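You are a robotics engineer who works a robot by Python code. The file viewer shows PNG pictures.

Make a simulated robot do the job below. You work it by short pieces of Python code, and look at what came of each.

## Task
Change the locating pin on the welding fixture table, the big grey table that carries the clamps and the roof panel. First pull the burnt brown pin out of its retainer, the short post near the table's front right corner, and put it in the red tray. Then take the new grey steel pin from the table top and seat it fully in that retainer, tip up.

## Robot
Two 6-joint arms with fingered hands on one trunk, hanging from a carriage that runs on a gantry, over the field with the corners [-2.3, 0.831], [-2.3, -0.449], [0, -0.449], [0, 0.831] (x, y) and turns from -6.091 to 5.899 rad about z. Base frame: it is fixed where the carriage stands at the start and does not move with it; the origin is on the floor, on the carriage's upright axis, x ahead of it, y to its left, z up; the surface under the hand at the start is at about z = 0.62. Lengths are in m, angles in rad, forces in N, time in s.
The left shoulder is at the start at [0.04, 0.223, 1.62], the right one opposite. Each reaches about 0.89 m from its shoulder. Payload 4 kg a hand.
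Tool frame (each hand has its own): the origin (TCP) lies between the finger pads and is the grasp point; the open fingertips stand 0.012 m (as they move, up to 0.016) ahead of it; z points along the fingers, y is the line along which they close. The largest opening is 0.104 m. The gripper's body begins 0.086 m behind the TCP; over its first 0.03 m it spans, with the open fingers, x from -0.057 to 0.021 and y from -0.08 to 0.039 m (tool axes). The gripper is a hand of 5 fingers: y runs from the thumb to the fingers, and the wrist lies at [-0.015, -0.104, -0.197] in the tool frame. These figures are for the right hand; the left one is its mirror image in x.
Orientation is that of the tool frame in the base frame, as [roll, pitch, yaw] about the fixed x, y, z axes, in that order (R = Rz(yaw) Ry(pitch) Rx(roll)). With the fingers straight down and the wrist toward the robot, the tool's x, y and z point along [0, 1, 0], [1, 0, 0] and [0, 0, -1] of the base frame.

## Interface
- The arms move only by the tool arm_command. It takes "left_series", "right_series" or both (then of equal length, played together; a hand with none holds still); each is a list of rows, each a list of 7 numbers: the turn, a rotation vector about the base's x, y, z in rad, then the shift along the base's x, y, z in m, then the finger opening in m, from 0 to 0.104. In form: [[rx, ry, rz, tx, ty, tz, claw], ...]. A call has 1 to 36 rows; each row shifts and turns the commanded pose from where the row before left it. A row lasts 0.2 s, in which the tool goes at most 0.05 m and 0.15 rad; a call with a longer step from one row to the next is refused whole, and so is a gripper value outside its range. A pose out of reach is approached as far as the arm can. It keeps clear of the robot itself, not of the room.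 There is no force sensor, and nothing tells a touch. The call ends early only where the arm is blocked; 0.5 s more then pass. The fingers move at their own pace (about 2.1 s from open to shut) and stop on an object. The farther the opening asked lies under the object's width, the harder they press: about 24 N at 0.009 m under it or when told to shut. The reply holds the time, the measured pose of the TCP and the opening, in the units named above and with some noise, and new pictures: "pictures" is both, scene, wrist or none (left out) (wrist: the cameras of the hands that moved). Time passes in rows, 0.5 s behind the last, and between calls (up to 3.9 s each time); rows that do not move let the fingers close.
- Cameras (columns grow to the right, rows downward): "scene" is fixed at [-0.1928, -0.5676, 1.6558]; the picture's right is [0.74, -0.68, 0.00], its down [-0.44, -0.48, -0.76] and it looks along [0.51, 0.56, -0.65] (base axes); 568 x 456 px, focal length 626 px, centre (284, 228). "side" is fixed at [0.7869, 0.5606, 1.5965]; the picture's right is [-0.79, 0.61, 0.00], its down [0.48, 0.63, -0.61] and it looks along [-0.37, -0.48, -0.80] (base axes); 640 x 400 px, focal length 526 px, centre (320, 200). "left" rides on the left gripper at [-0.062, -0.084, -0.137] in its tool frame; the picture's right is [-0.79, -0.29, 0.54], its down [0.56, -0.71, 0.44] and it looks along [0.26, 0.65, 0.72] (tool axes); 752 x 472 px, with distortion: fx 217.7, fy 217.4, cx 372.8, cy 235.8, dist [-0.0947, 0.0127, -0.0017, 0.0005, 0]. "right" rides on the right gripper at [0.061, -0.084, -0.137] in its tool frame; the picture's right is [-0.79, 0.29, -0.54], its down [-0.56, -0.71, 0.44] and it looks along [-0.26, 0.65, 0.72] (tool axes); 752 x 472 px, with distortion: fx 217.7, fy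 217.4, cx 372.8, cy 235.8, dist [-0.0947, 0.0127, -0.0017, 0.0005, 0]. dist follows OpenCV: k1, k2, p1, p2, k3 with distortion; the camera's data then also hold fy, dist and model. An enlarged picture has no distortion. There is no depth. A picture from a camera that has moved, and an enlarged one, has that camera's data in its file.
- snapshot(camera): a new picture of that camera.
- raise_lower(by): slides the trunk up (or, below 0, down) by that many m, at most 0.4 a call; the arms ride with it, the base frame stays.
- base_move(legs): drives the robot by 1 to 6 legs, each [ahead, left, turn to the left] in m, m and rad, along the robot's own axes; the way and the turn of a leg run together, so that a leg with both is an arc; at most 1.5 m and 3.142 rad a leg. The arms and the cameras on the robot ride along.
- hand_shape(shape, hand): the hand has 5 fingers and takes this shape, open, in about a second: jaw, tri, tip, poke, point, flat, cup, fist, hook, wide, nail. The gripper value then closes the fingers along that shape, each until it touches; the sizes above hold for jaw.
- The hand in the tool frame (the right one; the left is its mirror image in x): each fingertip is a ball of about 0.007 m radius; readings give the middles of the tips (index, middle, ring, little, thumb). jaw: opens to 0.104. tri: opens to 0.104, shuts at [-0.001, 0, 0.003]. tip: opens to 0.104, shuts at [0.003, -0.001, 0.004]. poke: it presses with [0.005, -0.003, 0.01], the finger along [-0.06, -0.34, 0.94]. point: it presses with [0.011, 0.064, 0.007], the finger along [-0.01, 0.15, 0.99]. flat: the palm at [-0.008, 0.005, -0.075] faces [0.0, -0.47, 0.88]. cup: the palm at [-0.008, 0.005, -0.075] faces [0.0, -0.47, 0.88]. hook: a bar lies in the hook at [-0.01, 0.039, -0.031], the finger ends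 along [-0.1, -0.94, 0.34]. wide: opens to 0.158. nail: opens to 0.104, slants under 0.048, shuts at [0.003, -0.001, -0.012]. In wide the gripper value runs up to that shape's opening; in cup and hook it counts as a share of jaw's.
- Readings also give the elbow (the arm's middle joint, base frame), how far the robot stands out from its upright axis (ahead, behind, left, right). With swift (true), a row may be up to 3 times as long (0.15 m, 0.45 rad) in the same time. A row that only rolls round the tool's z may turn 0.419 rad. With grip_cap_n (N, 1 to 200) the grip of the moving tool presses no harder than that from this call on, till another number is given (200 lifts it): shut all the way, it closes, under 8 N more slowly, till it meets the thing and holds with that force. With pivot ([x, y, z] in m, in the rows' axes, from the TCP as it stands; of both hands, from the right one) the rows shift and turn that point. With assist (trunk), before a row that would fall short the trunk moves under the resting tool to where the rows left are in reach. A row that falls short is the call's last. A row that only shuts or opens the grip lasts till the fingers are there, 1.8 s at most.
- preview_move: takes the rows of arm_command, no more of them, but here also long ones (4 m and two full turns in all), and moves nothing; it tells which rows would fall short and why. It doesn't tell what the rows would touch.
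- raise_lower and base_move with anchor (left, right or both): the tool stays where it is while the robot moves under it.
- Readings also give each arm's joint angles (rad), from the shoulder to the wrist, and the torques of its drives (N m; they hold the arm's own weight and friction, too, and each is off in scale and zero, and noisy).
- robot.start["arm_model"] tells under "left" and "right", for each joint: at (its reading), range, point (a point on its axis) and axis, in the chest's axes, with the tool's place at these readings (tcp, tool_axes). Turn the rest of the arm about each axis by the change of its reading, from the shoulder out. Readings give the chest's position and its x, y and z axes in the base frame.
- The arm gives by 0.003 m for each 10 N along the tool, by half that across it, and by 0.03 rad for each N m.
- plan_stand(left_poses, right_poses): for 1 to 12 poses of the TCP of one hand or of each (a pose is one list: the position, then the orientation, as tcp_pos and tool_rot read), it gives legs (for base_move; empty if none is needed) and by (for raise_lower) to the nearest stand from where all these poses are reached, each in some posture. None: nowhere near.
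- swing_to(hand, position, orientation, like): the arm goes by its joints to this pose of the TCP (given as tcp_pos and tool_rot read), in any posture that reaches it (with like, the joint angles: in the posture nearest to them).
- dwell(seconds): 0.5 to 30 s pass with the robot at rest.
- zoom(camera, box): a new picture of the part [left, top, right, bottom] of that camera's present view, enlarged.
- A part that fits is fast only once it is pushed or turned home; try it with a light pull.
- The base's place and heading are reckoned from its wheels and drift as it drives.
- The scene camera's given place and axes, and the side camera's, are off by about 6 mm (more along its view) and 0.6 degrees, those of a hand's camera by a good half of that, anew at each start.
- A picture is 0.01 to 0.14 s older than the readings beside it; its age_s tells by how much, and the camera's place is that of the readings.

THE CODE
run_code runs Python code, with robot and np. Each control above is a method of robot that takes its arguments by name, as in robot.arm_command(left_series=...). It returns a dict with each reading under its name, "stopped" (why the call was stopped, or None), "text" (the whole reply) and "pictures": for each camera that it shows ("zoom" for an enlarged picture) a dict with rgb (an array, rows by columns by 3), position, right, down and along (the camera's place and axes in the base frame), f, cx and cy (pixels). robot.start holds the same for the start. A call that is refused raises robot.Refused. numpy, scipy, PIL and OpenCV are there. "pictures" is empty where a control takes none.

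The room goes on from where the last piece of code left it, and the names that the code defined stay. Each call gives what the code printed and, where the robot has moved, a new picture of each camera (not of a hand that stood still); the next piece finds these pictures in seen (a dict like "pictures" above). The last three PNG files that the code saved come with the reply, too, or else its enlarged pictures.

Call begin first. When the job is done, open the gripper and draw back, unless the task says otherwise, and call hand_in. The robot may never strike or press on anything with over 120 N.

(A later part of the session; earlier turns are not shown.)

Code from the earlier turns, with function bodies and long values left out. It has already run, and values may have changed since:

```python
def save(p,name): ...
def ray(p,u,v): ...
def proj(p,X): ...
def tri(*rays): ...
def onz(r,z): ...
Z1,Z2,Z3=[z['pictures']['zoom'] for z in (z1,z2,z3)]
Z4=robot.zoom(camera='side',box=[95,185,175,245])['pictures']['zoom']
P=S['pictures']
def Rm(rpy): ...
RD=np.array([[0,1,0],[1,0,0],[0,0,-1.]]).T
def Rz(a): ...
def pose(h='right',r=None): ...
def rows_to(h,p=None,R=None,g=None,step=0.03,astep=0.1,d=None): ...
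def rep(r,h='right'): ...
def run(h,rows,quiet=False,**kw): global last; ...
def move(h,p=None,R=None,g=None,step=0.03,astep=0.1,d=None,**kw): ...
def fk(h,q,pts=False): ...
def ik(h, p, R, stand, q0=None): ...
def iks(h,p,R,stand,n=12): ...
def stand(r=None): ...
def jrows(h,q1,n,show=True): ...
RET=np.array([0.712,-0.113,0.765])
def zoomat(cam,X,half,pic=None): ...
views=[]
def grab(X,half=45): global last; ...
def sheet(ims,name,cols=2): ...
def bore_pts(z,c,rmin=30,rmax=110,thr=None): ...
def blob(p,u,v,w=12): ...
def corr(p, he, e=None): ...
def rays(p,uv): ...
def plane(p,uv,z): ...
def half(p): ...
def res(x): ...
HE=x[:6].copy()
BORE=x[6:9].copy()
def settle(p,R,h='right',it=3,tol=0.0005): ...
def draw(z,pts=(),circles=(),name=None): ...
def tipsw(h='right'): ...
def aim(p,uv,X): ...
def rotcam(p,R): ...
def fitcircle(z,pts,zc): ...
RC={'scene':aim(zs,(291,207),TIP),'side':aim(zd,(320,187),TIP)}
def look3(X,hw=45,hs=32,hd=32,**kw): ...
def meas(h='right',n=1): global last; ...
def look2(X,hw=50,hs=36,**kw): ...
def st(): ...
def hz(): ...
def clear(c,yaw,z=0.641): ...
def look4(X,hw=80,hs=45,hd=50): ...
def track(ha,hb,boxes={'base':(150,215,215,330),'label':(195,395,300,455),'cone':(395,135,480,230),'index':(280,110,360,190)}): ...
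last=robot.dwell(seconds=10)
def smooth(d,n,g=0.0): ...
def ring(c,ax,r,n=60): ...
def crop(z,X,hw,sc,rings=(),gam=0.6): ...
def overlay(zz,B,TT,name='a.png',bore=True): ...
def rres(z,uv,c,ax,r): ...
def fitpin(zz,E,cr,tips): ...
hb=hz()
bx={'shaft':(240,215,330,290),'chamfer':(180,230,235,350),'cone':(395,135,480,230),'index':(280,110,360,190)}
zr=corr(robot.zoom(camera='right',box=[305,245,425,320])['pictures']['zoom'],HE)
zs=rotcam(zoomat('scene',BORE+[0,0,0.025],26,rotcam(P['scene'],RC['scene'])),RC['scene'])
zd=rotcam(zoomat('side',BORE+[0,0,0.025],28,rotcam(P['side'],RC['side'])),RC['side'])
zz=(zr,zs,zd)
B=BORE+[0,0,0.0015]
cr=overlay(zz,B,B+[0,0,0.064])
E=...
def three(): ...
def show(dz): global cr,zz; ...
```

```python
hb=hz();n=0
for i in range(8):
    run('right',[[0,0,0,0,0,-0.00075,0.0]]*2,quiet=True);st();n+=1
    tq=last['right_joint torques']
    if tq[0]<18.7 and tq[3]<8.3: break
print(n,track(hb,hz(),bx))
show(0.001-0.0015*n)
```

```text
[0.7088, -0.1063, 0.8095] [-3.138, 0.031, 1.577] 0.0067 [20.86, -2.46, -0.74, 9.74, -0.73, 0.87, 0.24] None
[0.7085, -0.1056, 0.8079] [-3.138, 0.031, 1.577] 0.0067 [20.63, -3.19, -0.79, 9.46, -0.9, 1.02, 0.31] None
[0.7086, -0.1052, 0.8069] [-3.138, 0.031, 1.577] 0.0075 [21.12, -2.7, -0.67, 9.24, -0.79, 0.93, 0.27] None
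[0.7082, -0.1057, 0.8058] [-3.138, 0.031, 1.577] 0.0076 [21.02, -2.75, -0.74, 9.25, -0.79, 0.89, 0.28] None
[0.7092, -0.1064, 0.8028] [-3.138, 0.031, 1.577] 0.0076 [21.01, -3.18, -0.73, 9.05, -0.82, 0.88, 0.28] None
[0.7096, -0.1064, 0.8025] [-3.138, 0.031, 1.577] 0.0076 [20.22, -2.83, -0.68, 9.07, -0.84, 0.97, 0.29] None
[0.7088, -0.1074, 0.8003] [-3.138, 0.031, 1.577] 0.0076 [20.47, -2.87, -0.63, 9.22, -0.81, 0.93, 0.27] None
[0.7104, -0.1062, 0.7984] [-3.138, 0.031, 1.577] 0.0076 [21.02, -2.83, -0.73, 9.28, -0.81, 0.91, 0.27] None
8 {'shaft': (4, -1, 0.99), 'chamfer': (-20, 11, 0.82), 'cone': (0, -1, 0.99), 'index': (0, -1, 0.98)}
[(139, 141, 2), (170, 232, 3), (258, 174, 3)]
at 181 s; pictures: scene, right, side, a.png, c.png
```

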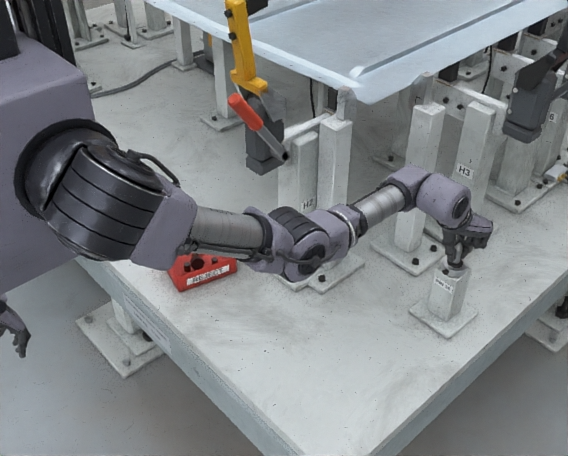

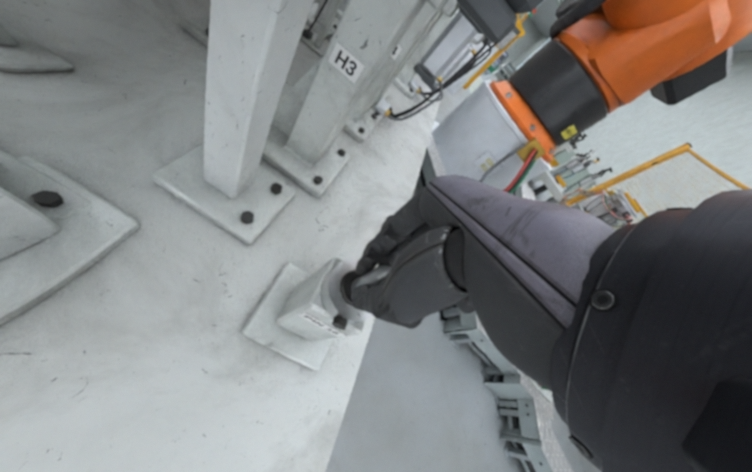

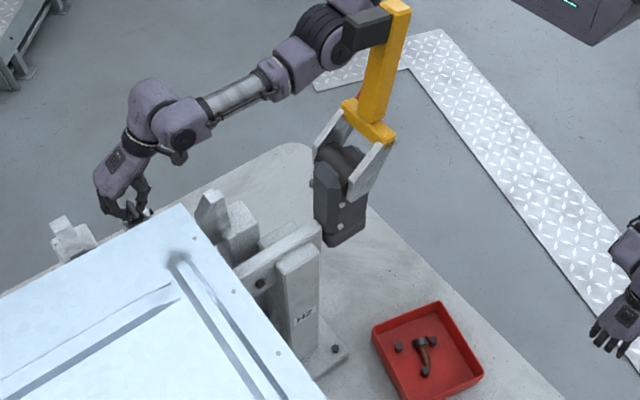

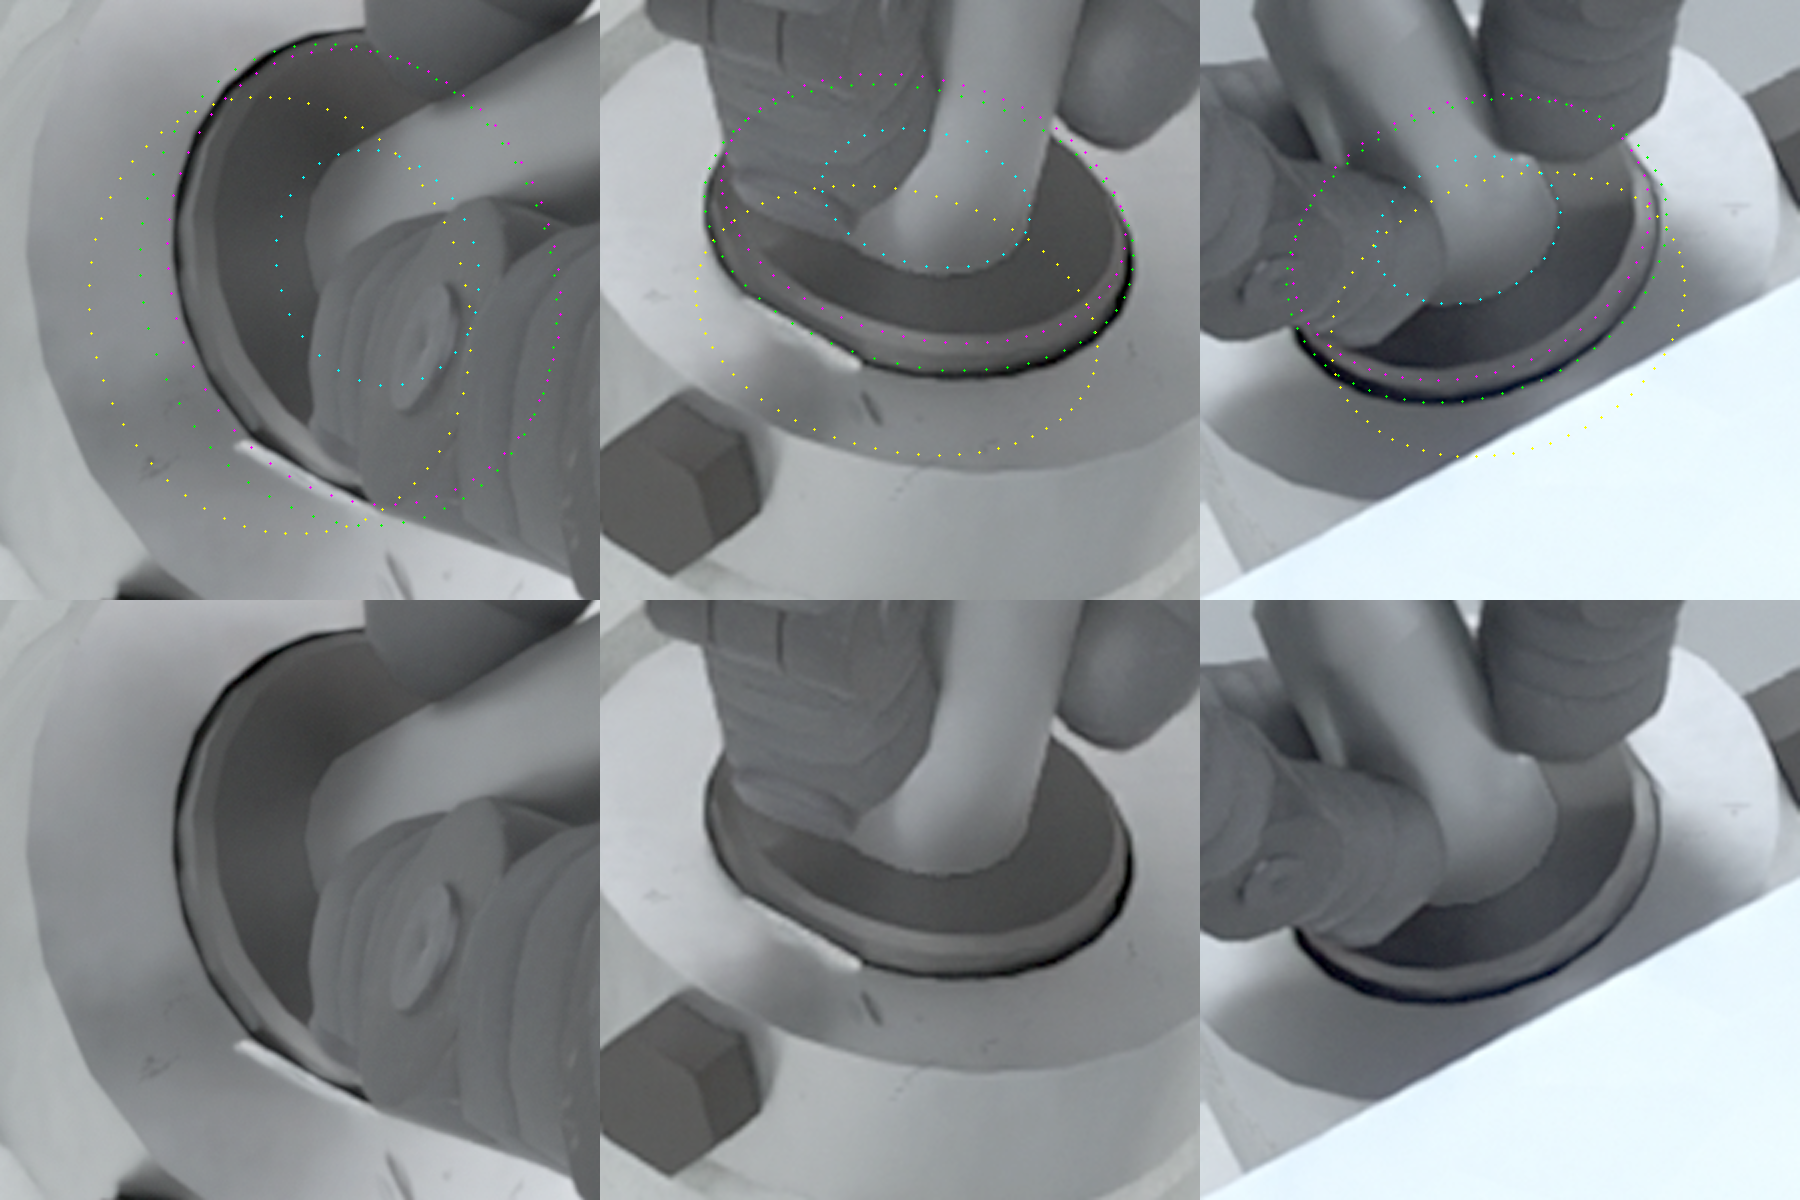

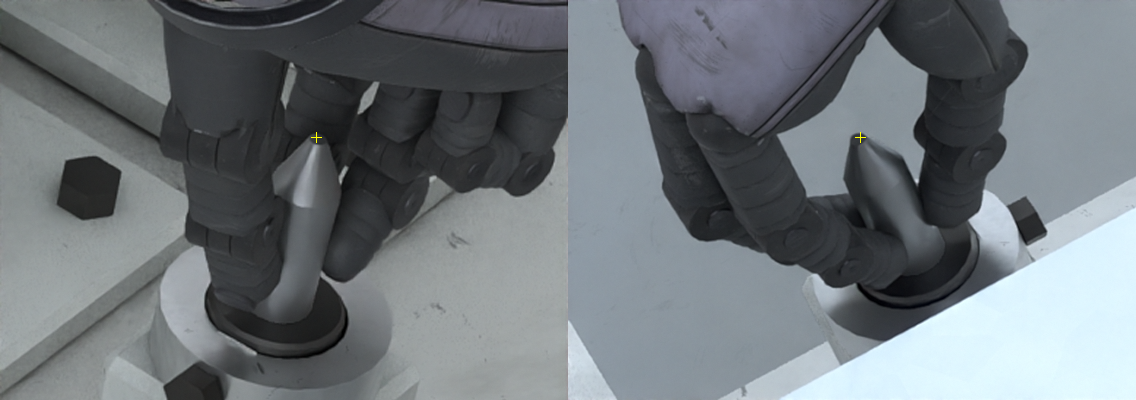

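```python
n=0
for i in range(8):
    run('right',[[0,0,0,0,0,-0.0006,0.0]]*2,quiet=True);st();n+=1
    tq=last['right_joint torques']
    if tq[0]<17.0 and tq[3]<7.5: break
print(n,track(hb,hz(),bx))
show(-0.016)
```

```text
[0.7105, -0.1062, 0.7984] [-3.138, 0.031, 1.577] 0.0076 [20.16, -2.79, -0.73, 8.94, -0.82, 0.9, 0.29] None
[0.7083, -0.1046, 0.7961] [-3.138, 0.031, 1.577] 0.0078 [20.6, -2.68, -0.78, 9.42, -0.8, 0.91, 0.27] None
[0.7085, -0.1046, 0.7961] [-3.138, 0.031, 1.577] 0.0078 [20.18, -2.86, -0.78, 8.99, -0.82, 0.94, 0.28] None
[0.7089, -0.1061, 0.793] [-3.138, 0.031, 1.577] 0.0078 [21.07, -2.73, -0.7, 9.16, -0.81, 0.92, 0.29] None
[0.7101, -0.1055, 0.7934] [-3.138, 0.031, 1.577] 0.0079 [19.99, -2.91, -0.71, 8.53, -0.81, 0.86, 0.29] None
[0.7102, -0.1055, 0.7931] [-3.138, 0.033, 1.577] 0.0078 [19.42, -2.91, -0.78, 8.0, -0.7, 0.81, 0.25] None
[0.7096, -0.1072, 0.7925] [-3.14, 0.033, 1.58] 0.0082 [18.21, -2.77, -0.7, 7.22, -0.65, 0.67, 0.26] None
[0.7102, -0.1067, 0.7923] [-3.14, 0.033, 1.58] 0.0083 [17.39, -2.65, -0.76, 7.09, -0.58, 0.63, 0.23] None
8 {'shaft': (5, 3, 0.96), 'chamfer': (2, 16, 0.89), 'cone': (0, 3, 0.98), 'index': (1, -1, 0.94)}
[(145, 141, 2), (166, 247, 3), (263, 184, 3)]
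at 185 s; pictures: scene, right, side, a.png, c.png
```

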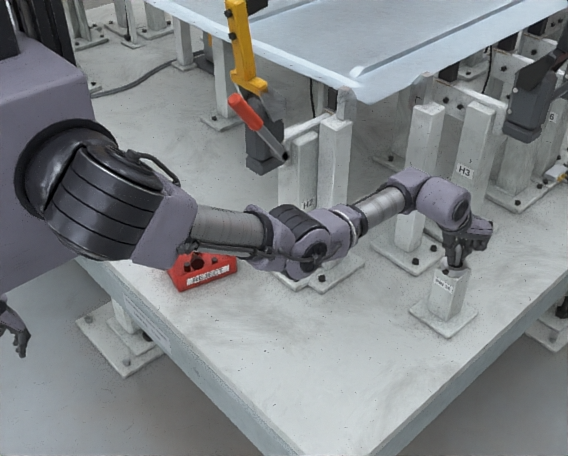

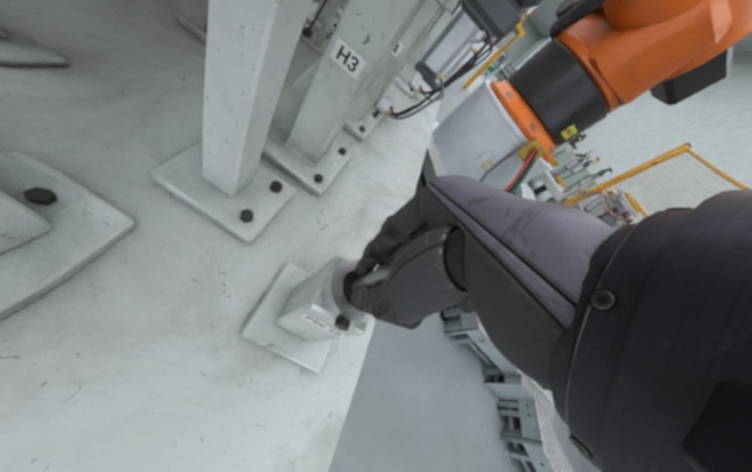

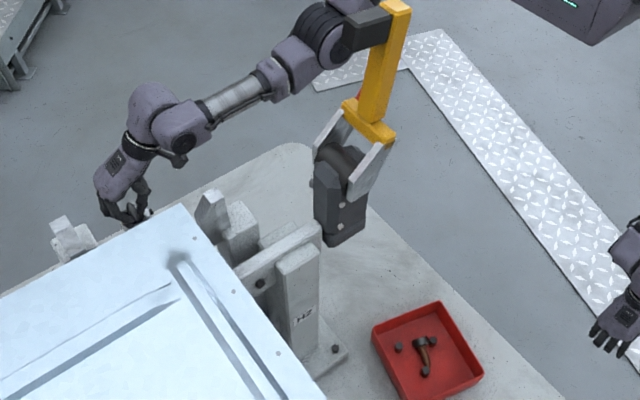

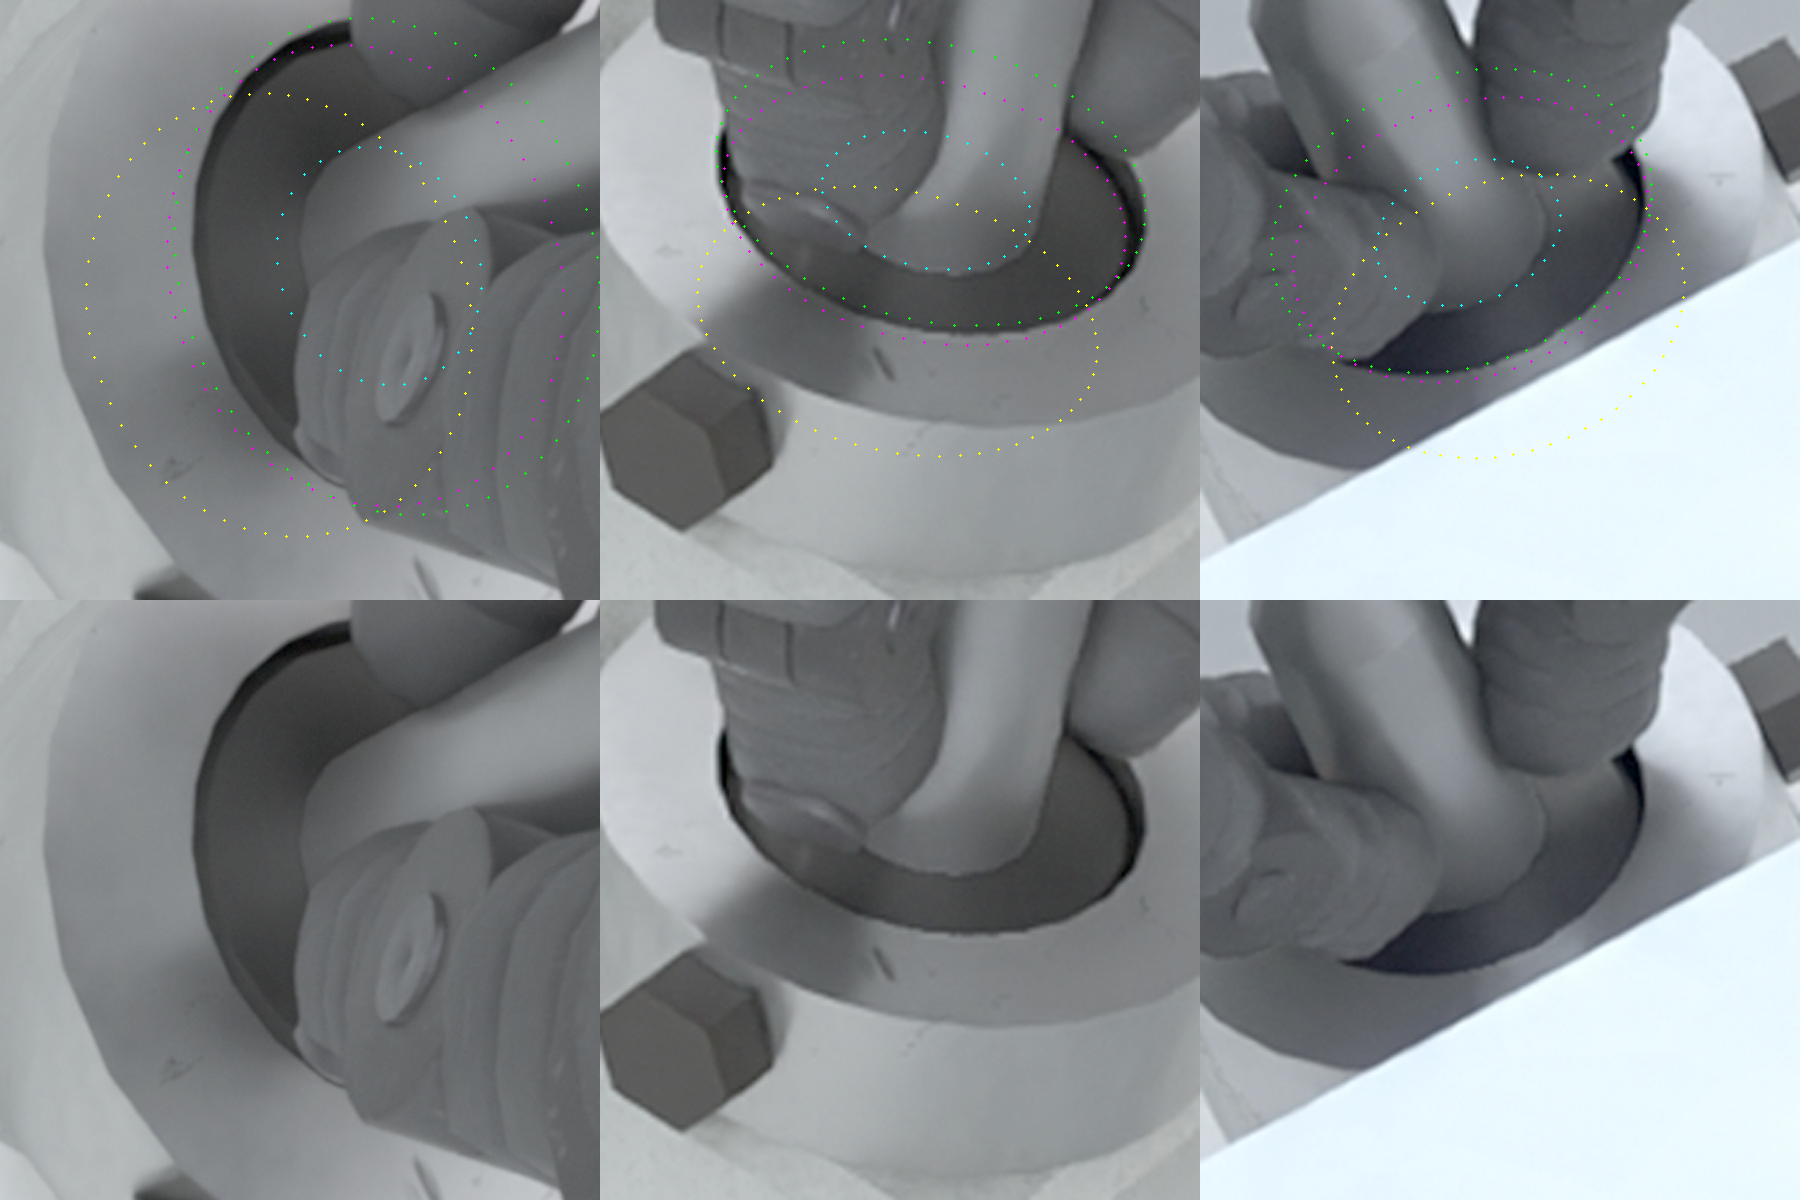

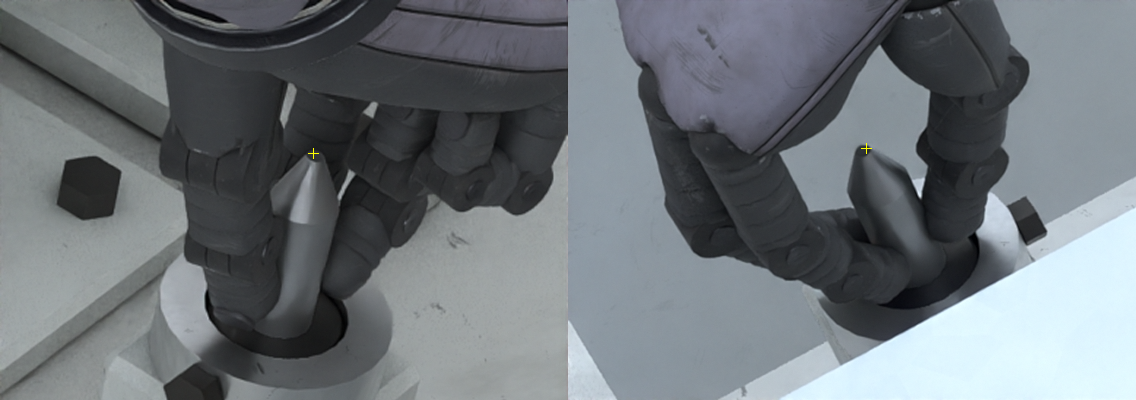

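```python
run('right',[[0,0,0,0,0,0.001,0.0]]*2,quiet=True);st()
run('right',[[0,0,0,0,0,0,0.045]]*2,quiet=True);st();print(last['right_fingertips'])
assert last['right_grip_width']>0.035
run('right',smooth([0,0,0.075],10,0.045),quiet=True);st()
move('right',[0.66,-0.12,0.90],RD,step=0.015)
last=robot.dwell(seconds=2)
v=grab(RET+[0,0,0.015],40)
Z1n=robot.zoom(camera='scene',box=[400,230,500,345])['pictures']['zoom']
Z4n=robot.zoom(camera='side',box=[95,185,175,245])['pictures']['zoom']
sheet([views[1]['z']['rgb'],v['z']['rgb']],'a.png');sheet([Z1['rgb'],Z1n['rgb']],'b.png');sheet([Z4['rgb'],Z4n['rgb']],'c.png')
```

```text
[0.7099, -0.1065, 0.7926] [-3.139, 0.033, 1.575] 0.0083 [18.56, -3.47, -0.74, 7.37, -0.6, 0.62, 0.27] None
[0.7094, -0.1052, 0.7908] [-3.139, 0.033, 1.577] 0.045 [20.04, -2.7, -0.72, 8.8, -0.76, 0.81, 0.26] None
[[0.0086, 0.0301, 0.0041], [-0.0101, 0.0295, 0.0042], [-0.0261, -0.0069, -0.0559], [-0.0422, -0.0098, -0.0618], [0.0002, -0.0298, 0.0034]]
[0.7093, -0.1055, 0.8665] [-3.139, 0.033, 1.577] 0.045 [20.28, -3.3, -0.73, 8.83, -0.73, 0.71, 0.25] None
right pos [0.6588, -0.12, 0.9001] rot [3.14, -0.001, 1.576] w 0.045 q [0.649, 0.049, 0.0, 1.346, 0.056, -1.349, -0.016] elbow [0.2624, -0.0716, 0.9971] chest [-0.0103, 0.1717, 1.2519] stopped None
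at 194 s; pictures: scene, right, side, a.png, b.png, c.png
```

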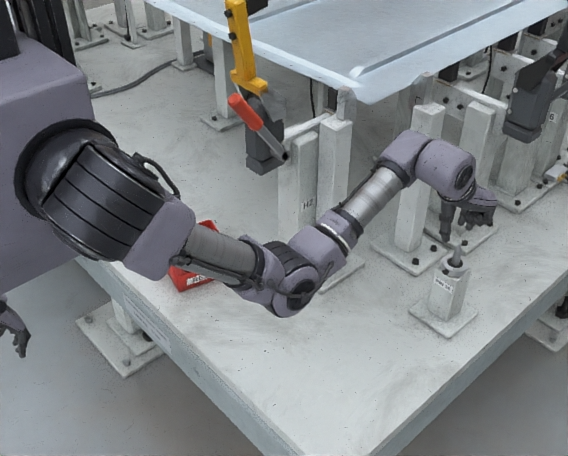

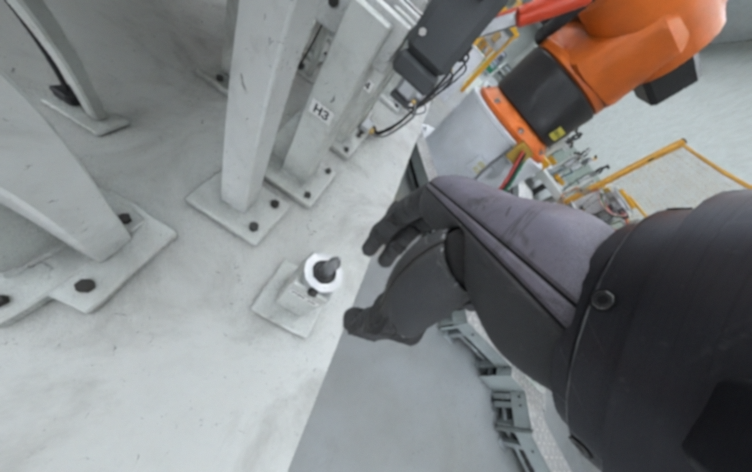

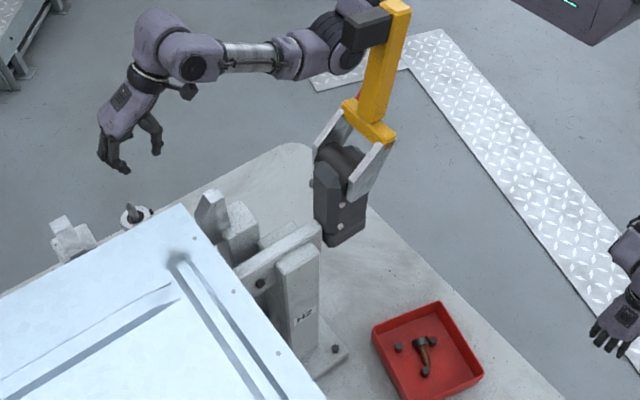

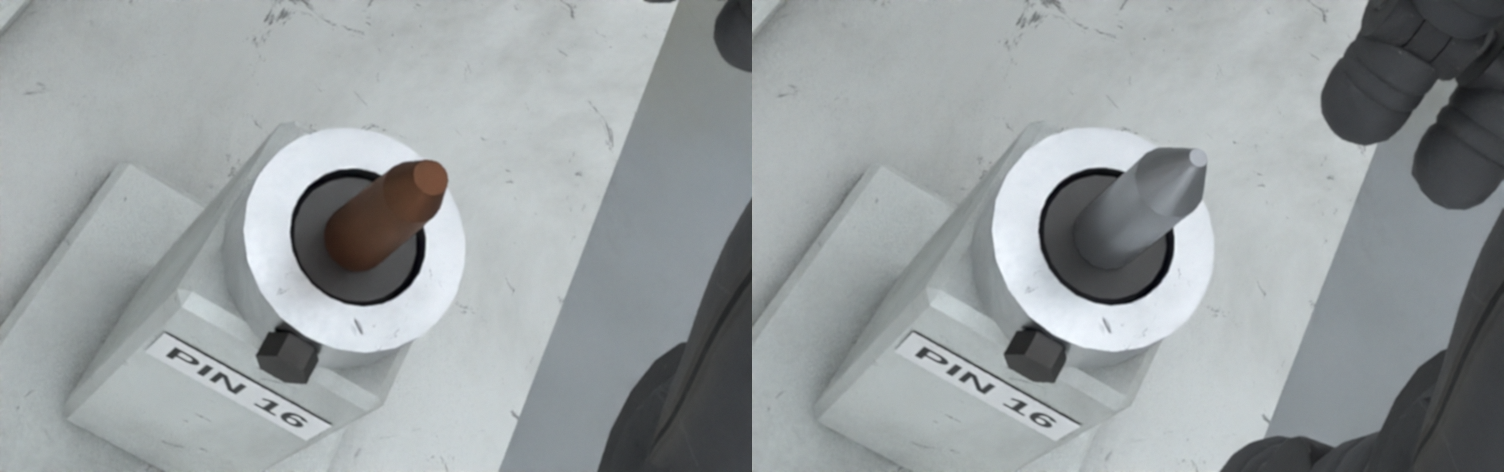

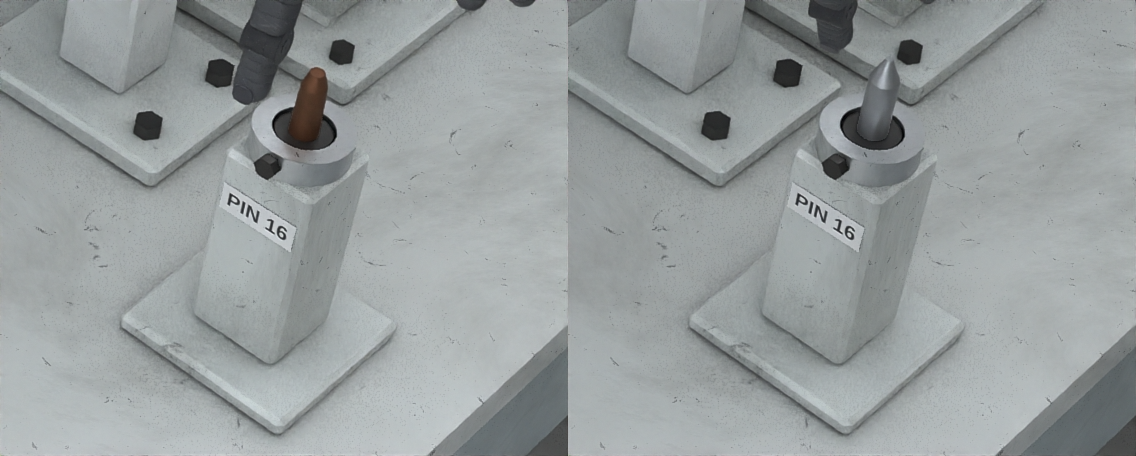

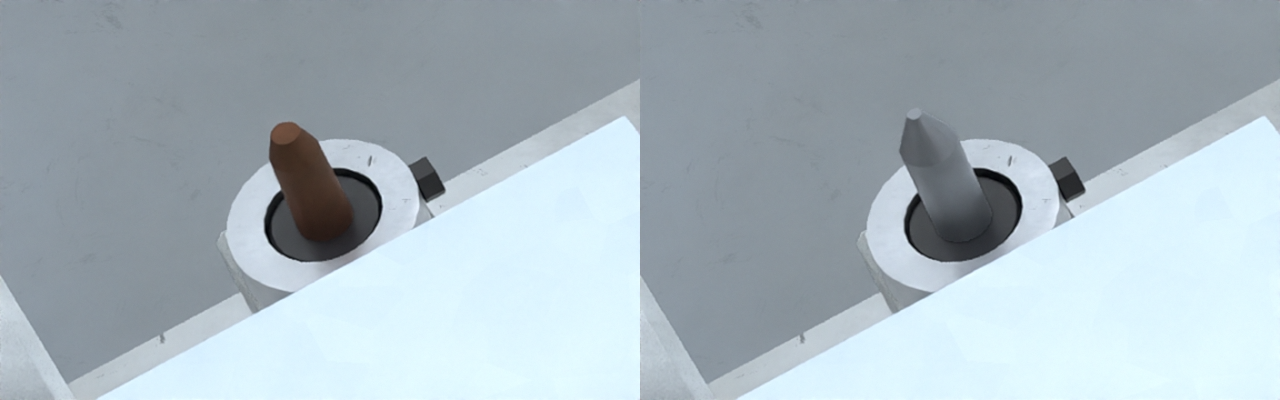

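```python
move('right',[0.56,-0.2,0.93],RD,g=0.104,step=0.02)
last=robot.raise_lower(by=0.2);rep(last)
last=robot.base_move(legs=[[-0.2,0,0]]);rep(last)
last=robot.dwell(seconds=2)
a=robot.zoom(camera='scene',box=[140,205,255,300])['pictures']['zoom'];b=robot.zoom(camera='side',box=[350,290,510,400])['pictures']['zoom']
save(a,'a.png');save(b,'b.png');save(robot.zoom(camera='side',box=[95,185,175,245])['pictures']['zoom'],'c.png')
```

```text
right pos [0.5622, -0.1997, 0.9286] rot [-3.141, -0.005, 1.566] w 0.097 q [0.407, 0.339, 0.0, 1.799, 0.332, -1.548, 0.08] elbow [0.1851, -0.169, 0.9654] chest [-0.0102, 0.1717, 1.2519] stopped None
right pos [0.5609, -0.1992, 1.1274] rot [-3.14, -0.008, 1.567] w 0.0969 q [0.407, 0.339, 0.0, 1.798, 0.332, -1.548, 0.08] elbow [0.1847, -0.1674, 1.1656] chest [-0.0104, 0.1719, 1.4525] stopped None
right pos [0.3611, -0.2001, 1.1284] rot [-3.14, -0.004, 1.567] w 0.0969 q [0.407, 0.339, 0.0, 1.799, 0.332, -1.548, 0.08] elbow [-0.0163, -0.1642, 1.1651] chest [-0.2104, 0.1731, 1.4521] stopped None
at 203 s; pictures: scene, right, left, side, a.png, b.png, c.png
```

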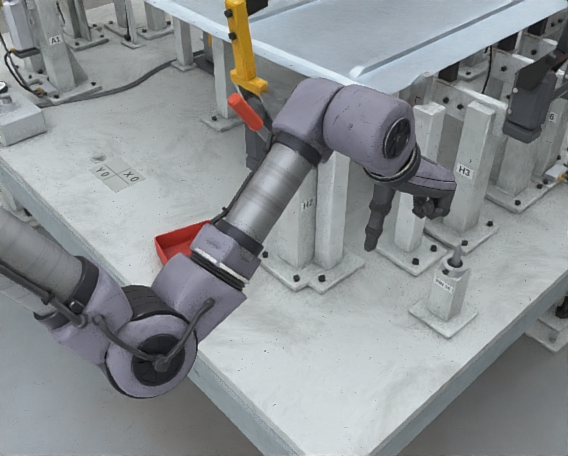

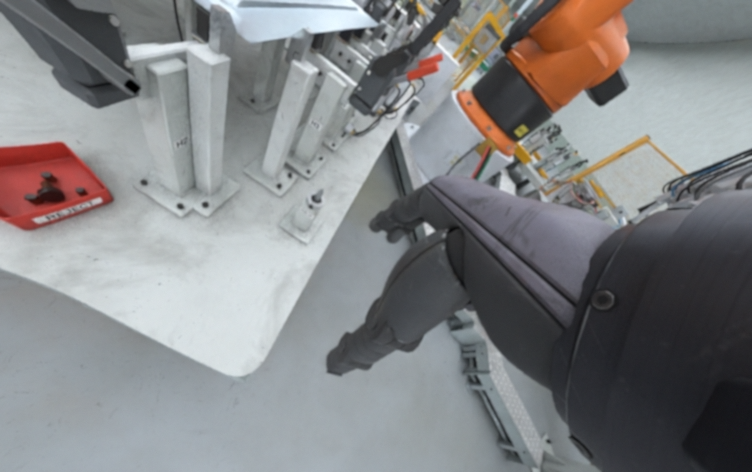

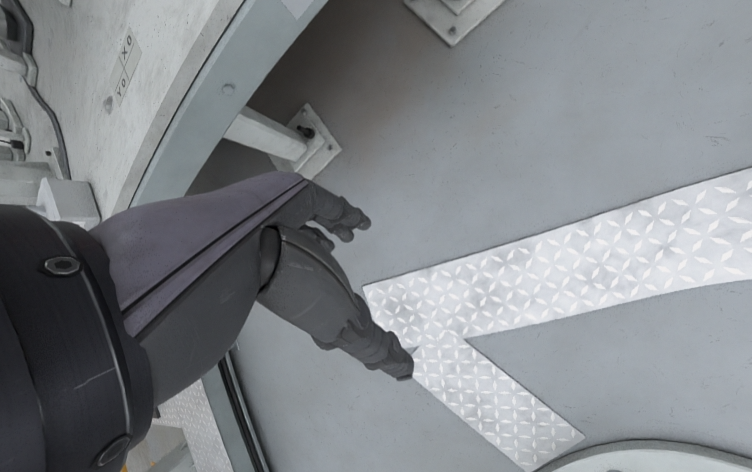

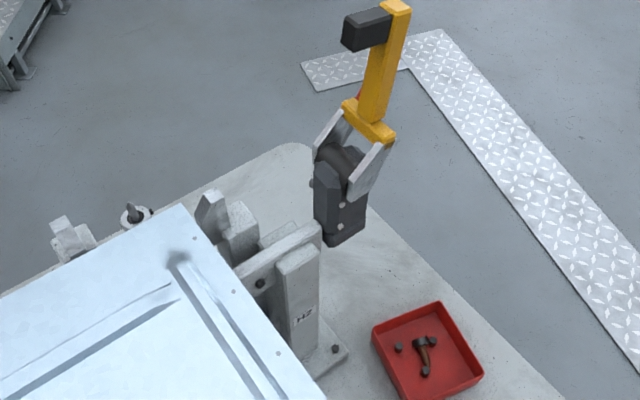

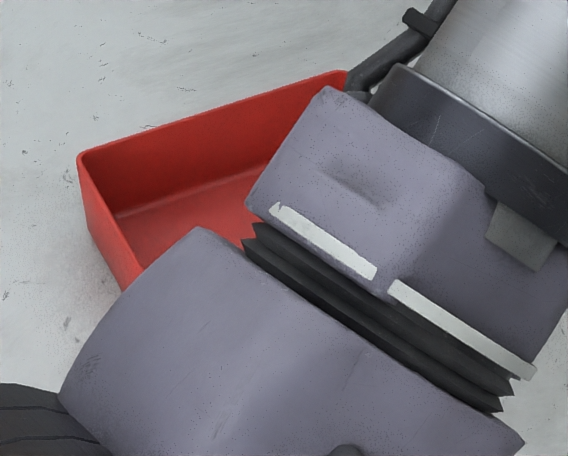

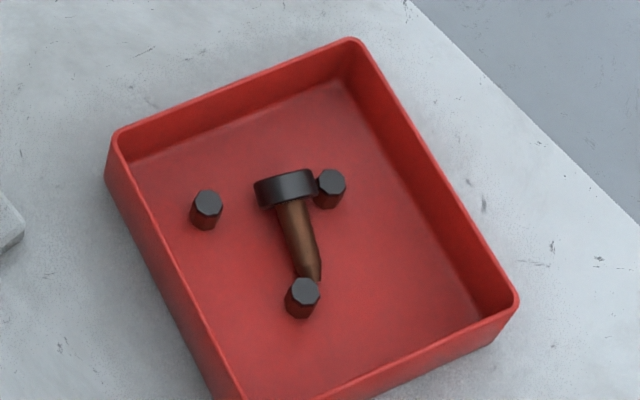

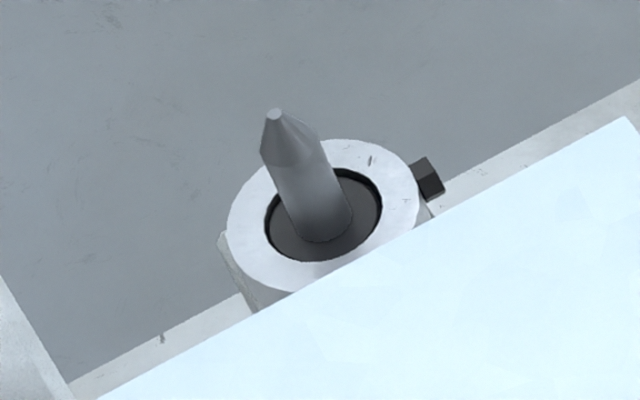

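Request:
hand_in()

```text
Handed in.
```

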